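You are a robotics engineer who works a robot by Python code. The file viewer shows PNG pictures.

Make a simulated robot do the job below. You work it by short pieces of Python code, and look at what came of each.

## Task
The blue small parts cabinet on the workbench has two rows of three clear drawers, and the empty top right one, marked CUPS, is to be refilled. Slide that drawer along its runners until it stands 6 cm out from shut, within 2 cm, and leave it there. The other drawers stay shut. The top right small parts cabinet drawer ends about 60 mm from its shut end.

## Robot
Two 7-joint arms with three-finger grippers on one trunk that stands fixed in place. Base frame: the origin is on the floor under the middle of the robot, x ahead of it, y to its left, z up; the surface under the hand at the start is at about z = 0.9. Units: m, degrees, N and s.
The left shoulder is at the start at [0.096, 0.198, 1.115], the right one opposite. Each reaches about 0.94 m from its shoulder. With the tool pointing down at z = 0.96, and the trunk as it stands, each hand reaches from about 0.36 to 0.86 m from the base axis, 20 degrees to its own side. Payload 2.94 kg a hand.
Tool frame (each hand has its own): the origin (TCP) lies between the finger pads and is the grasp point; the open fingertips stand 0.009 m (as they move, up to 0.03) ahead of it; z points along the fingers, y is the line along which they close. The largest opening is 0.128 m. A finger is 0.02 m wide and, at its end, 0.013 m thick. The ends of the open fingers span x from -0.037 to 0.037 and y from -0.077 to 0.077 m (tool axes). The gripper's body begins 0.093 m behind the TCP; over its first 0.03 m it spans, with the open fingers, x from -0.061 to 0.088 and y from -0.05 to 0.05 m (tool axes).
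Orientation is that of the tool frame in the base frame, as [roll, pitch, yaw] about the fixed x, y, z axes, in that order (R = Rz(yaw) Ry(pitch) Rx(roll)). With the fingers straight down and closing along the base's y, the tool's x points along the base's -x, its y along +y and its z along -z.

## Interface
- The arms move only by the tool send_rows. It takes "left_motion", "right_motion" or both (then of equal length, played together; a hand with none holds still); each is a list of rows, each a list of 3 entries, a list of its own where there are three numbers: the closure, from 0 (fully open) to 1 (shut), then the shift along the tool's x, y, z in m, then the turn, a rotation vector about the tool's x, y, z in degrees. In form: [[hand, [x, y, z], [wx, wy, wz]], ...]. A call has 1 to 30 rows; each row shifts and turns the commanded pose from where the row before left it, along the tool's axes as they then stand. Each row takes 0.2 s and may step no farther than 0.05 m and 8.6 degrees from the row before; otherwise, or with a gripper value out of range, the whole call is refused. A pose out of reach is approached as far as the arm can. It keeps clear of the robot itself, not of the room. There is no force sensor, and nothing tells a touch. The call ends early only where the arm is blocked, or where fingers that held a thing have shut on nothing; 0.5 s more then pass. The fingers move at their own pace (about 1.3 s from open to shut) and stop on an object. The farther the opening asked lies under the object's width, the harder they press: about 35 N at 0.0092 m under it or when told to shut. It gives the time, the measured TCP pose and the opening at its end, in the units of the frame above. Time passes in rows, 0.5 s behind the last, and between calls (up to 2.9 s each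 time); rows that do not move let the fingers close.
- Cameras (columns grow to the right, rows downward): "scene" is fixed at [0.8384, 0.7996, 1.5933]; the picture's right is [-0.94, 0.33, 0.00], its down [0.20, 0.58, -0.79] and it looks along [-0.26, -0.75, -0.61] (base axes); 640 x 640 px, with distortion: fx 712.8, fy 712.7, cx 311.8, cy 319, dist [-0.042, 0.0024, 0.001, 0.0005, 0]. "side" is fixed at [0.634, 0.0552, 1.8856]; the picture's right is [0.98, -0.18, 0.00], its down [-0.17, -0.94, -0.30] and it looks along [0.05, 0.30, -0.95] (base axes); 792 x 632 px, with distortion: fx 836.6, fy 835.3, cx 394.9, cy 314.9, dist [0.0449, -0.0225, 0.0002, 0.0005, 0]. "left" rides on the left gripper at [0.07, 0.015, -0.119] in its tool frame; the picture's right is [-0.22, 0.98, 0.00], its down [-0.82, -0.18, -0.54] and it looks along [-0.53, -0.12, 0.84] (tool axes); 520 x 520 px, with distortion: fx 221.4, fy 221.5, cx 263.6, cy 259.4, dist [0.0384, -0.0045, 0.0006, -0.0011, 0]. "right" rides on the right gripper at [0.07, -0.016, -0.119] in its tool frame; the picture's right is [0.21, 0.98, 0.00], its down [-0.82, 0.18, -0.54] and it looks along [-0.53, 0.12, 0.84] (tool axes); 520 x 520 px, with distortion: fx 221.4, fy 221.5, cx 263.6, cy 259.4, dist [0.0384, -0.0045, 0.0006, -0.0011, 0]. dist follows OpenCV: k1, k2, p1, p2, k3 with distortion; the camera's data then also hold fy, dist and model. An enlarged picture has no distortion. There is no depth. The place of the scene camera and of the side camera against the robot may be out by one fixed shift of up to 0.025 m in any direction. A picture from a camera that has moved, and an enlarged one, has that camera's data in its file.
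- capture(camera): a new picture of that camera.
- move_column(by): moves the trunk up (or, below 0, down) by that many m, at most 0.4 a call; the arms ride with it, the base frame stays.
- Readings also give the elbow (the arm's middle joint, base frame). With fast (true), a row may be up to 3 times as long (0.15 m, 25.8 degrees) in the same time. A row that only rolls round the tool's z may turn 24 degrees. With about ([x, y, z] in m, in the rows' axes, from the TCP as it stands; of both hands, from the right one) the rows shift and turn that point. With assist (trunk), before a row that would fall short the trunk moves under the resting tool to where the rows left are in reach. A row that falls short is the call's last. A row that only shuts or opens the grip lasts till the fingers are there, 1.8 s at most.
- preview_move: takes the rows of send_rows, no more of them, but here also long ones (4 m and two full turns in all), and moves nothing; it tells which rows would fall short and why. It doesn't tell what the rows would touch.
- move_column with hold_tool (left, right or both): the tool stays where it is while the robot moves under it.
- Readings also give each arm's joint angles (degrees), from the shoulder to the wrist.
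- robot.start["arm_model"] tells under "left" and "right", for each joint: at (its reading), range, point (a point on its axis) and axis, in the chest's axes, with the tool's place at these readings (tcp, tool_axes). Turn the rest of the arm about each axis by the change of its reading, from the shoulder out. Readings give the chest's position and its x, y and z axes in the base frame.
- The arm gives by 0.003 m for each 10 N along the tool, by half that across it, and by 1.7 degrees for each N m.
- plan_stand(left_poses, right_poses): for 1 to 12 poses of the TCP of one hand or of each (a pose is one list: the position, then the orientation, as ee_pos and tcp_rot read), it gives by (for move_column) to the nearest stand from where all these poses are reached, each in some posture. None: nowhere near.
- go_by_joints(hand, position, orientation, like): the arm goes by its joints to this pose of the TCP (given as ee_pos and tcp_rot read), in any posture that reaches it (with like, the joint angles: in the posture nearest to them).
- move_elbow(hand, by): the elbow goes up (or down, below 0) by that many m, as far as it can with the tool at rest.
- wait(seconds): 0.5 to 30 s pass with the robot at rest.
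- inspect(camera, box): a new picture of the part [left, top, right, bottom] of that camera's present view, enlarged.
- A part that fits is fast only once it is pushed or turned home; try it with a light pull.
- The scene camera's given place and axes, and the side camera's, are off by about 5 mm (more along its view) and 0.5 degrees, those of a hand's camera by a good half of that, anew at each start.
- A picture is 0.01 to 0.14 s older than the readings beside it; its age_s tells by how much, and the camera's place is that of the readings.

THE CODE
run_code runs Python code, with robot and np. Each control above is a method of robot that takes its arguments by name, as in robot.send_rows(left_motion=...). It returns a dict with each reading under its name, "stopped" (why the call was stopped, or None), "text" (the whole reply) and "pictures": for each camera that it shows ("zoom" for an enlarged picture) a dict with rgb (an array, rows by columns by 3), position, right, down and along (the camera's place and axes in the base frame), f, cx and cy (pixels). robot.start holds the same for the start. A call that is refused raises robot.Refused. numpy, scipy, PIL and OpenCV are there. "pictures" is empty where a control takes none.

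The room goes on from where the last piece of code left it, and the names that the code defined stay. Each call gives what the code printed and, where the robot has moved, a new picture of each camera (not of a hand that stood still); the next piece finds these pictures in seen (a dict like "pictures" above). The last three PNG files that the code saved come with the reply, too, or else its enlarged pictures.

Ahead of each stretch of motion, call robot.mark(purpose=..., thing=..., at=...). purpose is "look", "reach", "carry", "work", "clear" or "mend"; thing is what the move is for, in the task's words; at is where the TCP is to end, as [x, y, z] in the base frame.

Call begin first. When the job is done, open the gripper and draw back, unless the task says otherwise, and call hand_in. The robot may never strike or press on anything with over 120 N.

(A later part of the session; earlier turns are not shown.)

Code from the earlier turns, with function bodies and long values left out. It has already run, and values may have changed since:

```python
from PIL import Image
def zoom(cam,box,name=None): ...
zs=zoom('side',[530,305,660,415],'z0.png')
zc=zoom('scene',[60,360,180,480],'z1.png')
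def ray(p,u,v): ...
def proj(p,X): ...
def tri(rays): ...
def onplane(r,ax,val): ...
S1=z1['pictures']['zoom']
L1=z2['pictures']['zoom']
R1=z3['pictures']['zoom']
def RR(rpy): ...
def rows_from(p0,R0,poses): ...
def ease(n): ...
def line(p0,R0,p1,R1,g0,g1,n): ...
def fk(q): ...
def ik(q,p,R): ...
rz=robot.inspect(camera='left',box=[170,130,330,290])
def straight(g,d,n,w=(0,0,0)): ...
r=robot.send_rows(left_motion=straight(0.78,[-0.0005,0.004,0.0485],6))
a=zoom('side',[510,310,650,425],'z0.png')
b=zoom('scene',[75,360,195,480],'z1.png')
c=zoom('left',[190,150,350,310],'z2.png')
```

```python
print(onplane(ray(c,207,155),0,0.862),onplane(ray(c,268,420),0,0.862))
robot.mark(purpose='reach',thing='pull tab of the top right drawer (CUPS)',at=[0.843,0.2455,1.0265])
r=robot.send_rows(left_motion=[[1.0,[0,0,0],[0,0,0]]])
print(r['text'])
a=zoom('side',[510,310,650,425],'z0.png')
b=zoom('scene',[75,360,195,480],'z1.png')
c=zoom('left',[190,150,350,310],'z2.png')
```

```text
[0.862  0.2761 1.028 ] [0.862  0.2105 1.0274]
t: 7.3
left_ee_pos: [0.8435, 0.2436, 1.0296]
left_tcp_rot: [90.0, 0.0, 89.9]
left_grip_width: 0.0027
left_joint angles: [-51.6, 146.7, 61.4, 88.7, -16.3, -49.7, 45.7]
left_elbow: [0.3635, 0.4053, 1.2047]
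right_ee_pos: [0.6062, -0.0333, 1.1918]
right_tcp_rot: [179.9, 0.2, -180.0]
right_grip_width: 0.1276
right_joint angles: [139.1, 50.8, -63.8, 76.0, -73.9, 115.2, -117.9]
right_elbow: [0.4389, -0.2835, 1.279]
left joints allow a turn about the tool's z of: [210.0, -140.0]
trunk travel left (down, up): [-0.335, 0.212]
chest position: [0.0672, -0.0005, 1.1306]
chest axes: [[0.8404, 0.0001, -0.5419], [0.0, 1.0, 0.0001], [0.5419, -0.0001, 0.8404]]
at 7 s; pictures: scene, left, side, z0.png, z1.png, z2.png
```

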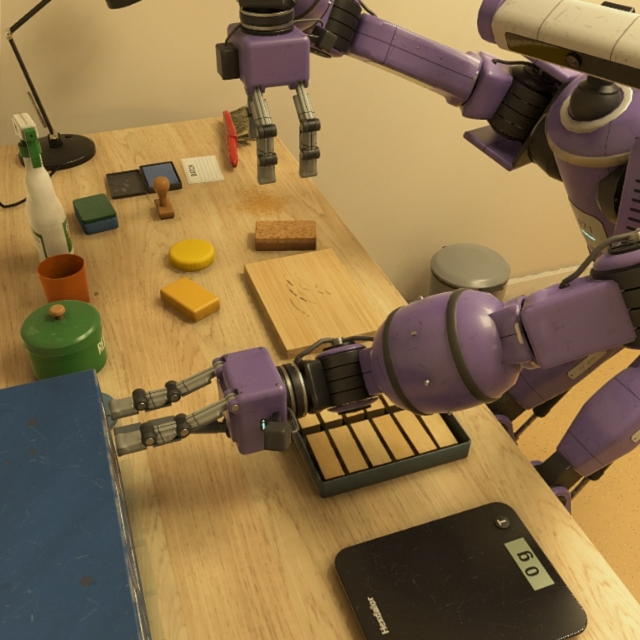

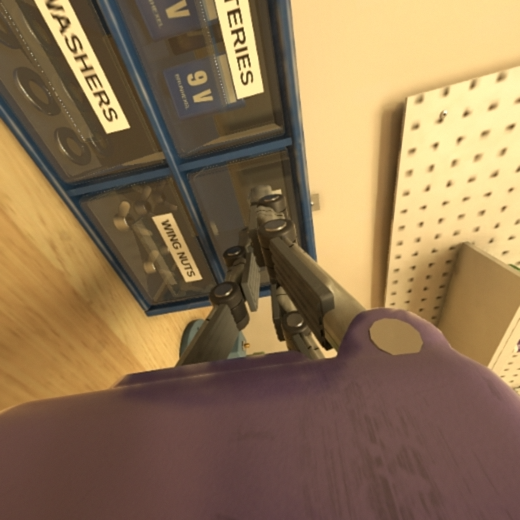

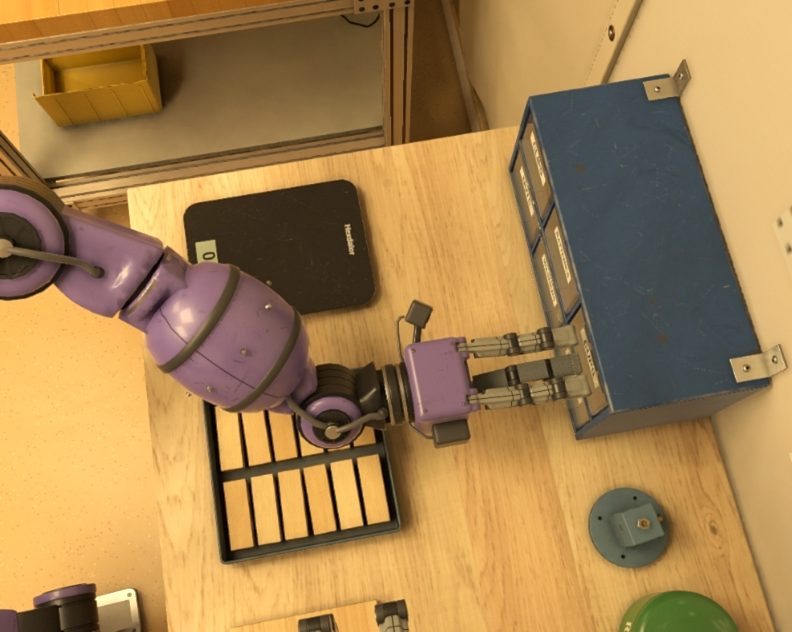

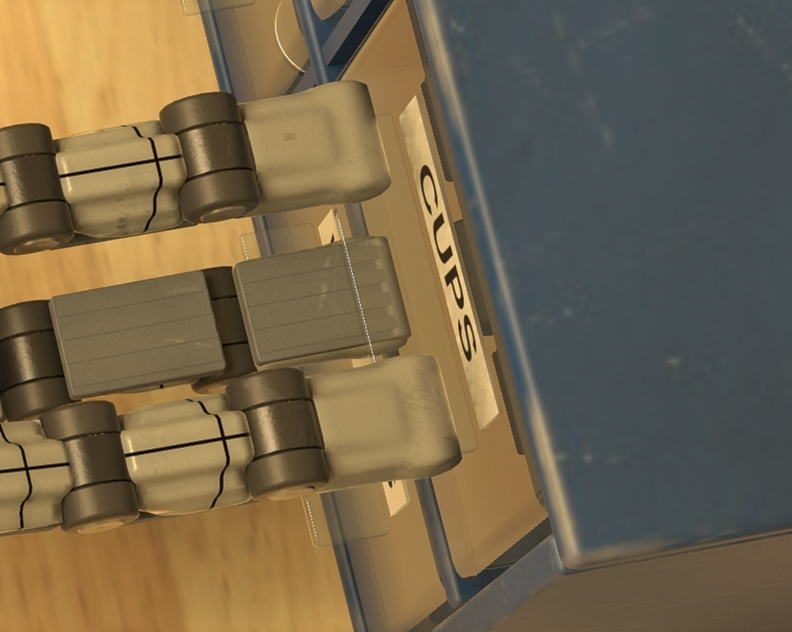

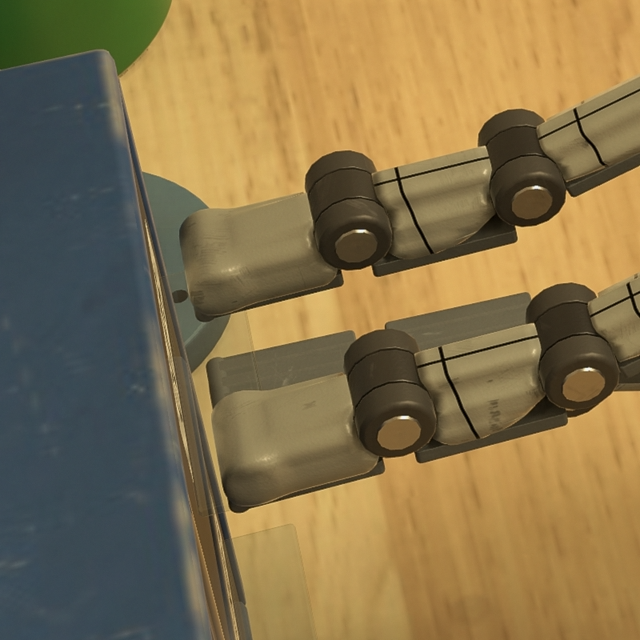

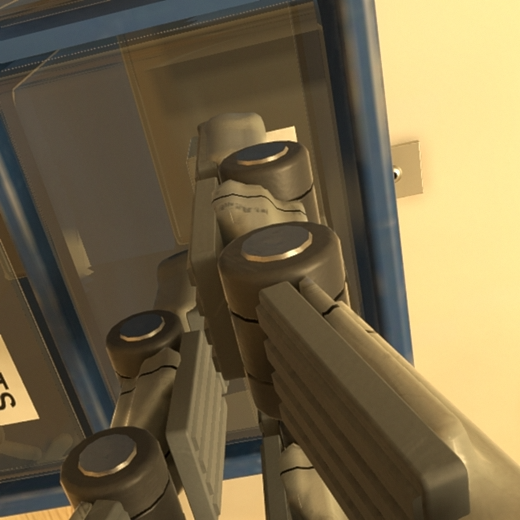

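```python
robot.mark(purpose='work',thing='top right drawer (CUPS) of the small parts cabinet',at=[0.783,0.2445,1.028])
r=robot.send_rows(left_motion=straight(1.0,[0,0,-0.060],10))
print(r['text'])
a=zoom('side',[480,305,630,435],'z0.png')
b=zoom('scene',[80,355,210,485],'z1.png')
c=zoom('left',[170,120,350,320],'z2.png')
```

```text
t: 9.7
left_ee_pos: [0.7844, 0.2459, 1.0298]
left_tcp_rot: [89.8, 0.0, 89.9]
left_grip_width: 0.0032
left_joint angles: [-49.6, 140.3, 59.9, 102.8, -16.5, -57.2, 42.6]
left_elbow: [0.338, 0.4321, 1.2137]
right_ee_pos: [0.6063, -0.0331, 1.1916]
right_tcp_rot: [179.9, 0.2, -180.0]
right_grip_width: 0.1276
right_joint angles: [139.1, 50.8, -63.8, 76.0, -73.9, 115.2, -117.9]
right_elbow: [0.4389, -0.2835, 1.279]
left joints allow a turn about the tool's z of: [220.0, -140.0]
trunk travel left (down, up): [-0.335, 0.212]
chest position: [0.0674, -0.0003, 1.1305]
chest axes: [[0.8403, 0.0, -0.5421], [0.0, 1.0, -0.0001], [0.5421, 0.0001, 0.8403]]
at 10 s; pictures: scene, left, side, z0.png, z1.png, z2.png
```

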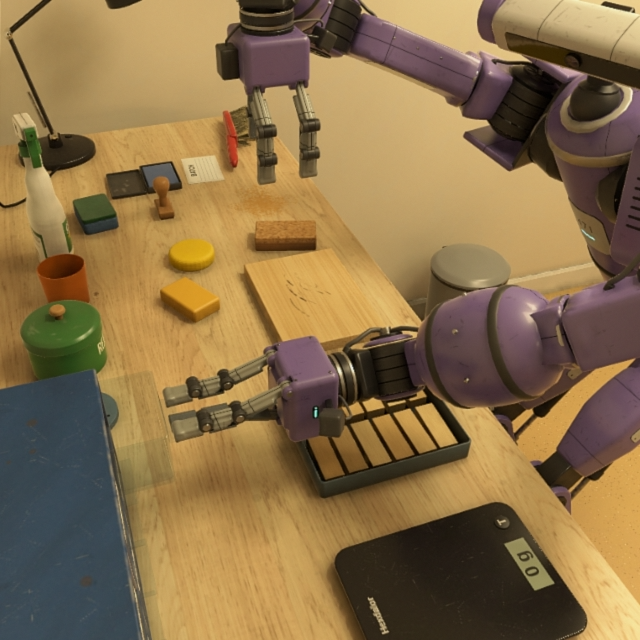

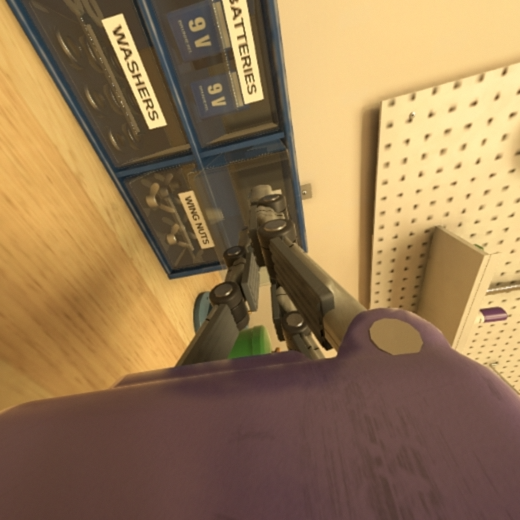

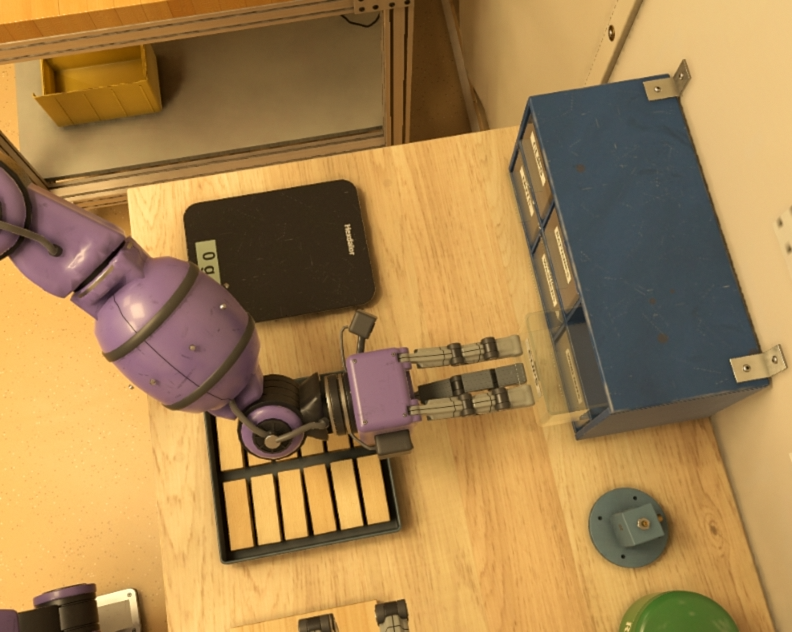

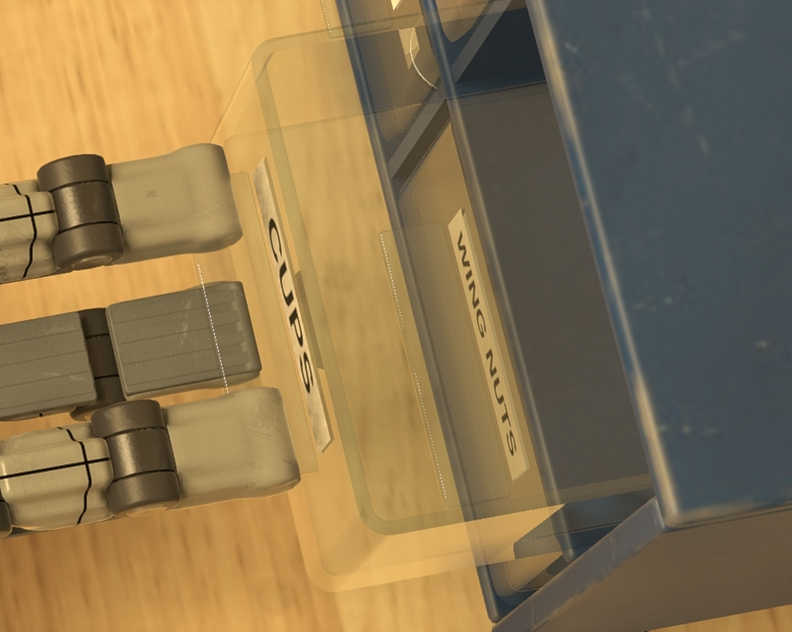

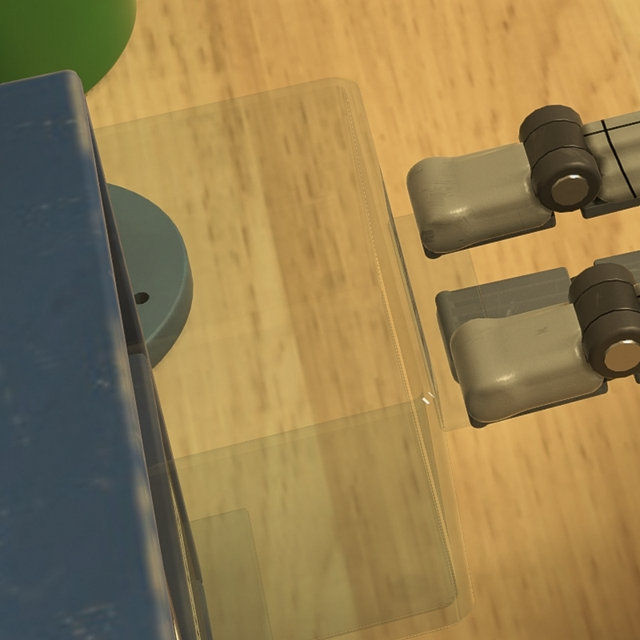

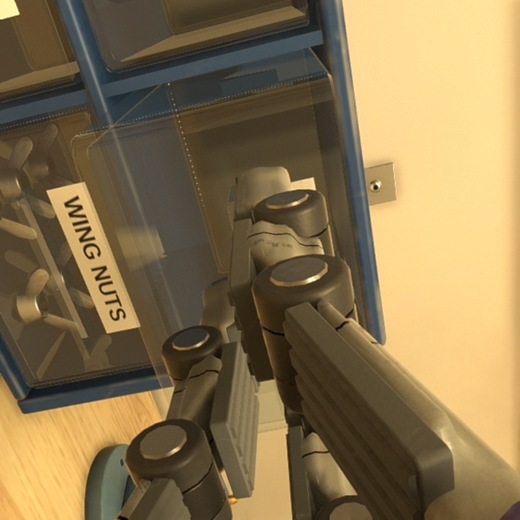

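```python
lab0=onplane(ray(zs,333,128),2,1.0583);lab1=onplane(ray(a,264,158),2,1.0583)
print('travel',lab0-lab1)
if abs((lab0-lab1)[0]-0.06)<0.008:
    rows=[[0.76,[0,0,0],[0,0,0]]]
    back=np.r_[0,ease(9)]*0.09
    u=np.clip((back-0.02)/0.07,0,1);up=0.04*u*u*(3-2*u)
    for i in range(1,10):
        rows.append([float(0.76*(1-u[i])),[0,float(up[i]-up[i-1]),float(back[i-1]-back[i])],[0,0,0]])
    rows=[[max(0.0,g),d,w] for g,d,w in rows]
    pv=robot.preview_move(left_motion=rows)['text'];print(pv)
    if 'every row' in pv:
        robot.mark(purpose='clear',thing='top right drawer (CUPS) of the small parts cabinet',at=[0.694,0.245,1.068])
        r=robot.send_rows(left_motion=rows);print(r['text'])
        a=zoom('side',[480,305,630,435],'z0.png')
        b=zoom('side',[440,80,700,450],'z1.png')
        c=zoom('left',[100,120,320,320],'z2.png')
```

```text
travel [0.0593 0.0005 0.    ]
every row is in reach
t: 12.5
left_ee_pos: [0.6932, 0.2429, 1.0674]
left_tcp_rot: [90.2, 0.0, 89.9]
left_grip_width: 0.1279
left_joint angles: [-42.4, 128.3, 58.6, 123.3, -12.7, -63.8, 33.3]
left_elbow: [0.28, 0.4816, 1.2318]
right_ee_pos: [0.6065, -0.0331, 1.1915]
right_tcp_rot: [179.9, 0.1, -180.0]
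right_grip_width: 0.1276
right_joint angles: [139.1, 50.8, -63.8, 76.0, -73.9, 115.2, -117.9]
right_elbow: [0.4389, -0.2835, 1.279]
left joints allow a turn about the tool's z of: [230.0, -140.0]
trunk travel left (down, up): [-0.335, 0.212]
chest position: [0.0675, -0.0004, 1.1305]
chest axes: [[0.8403, 0.0, -0.5422], [0.0, 1.0, 0.0], [0.5422, 0.0, 0.8403]]
at 13 s; pictures: scene, left, side, z0.png, z1.png, z2.png
```

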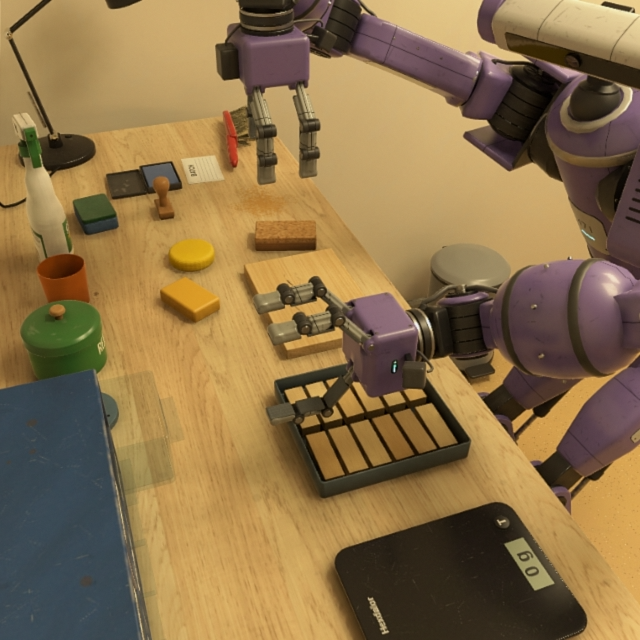

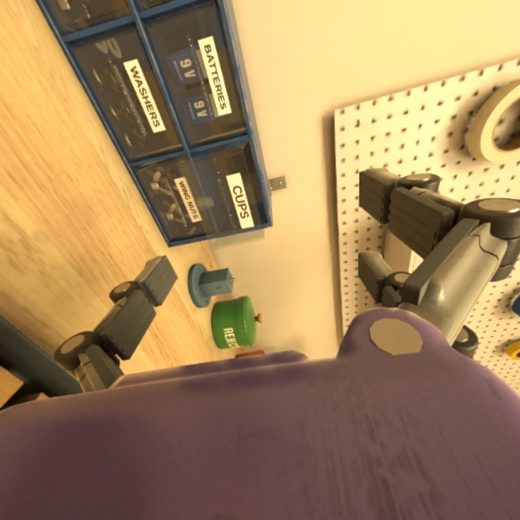

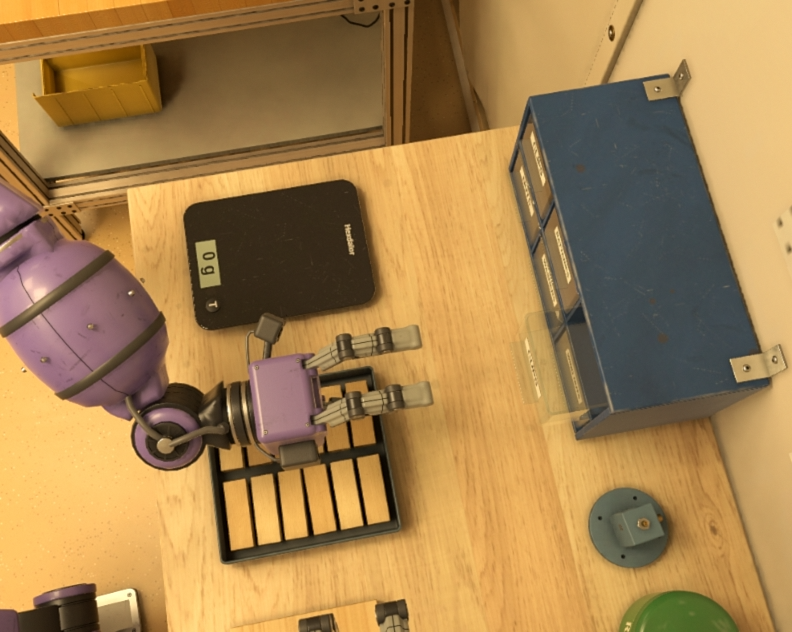

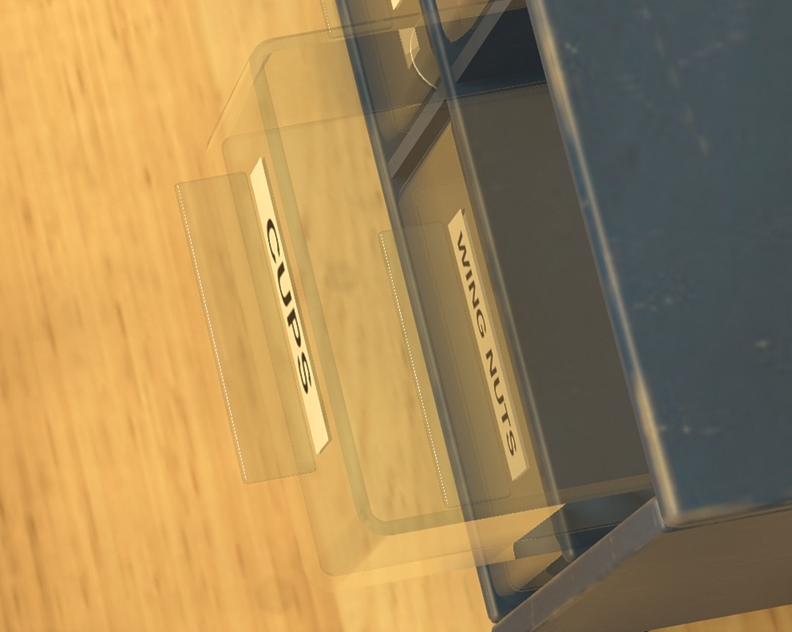

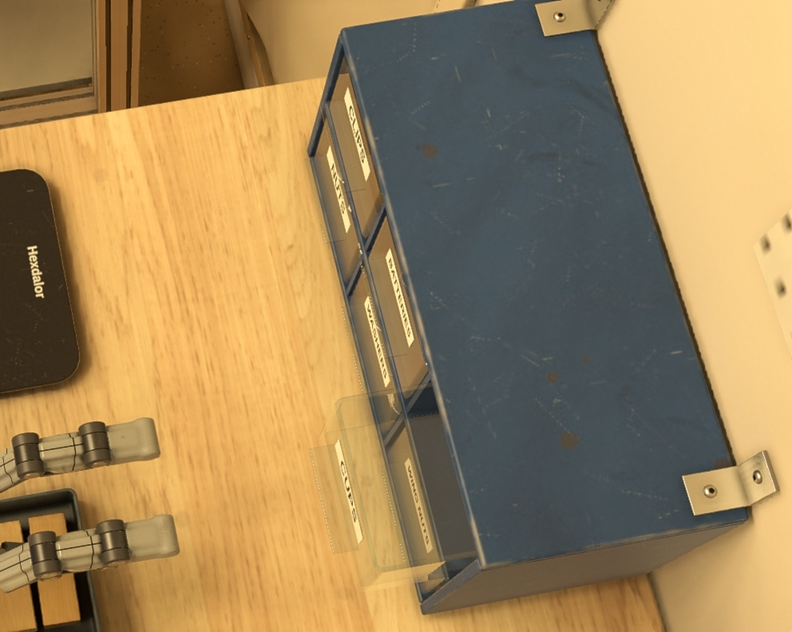

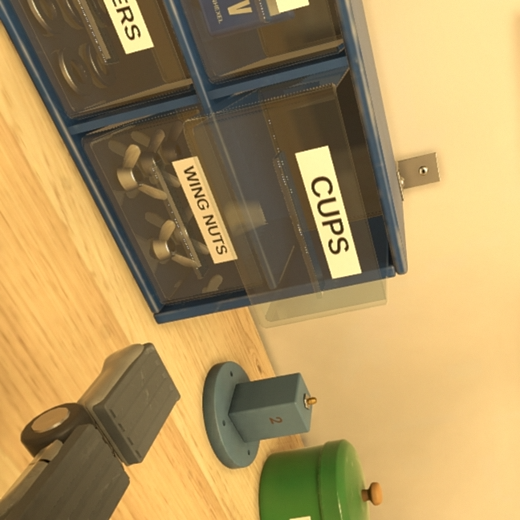

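Request:
hand_in()

```text
Handed in.
```

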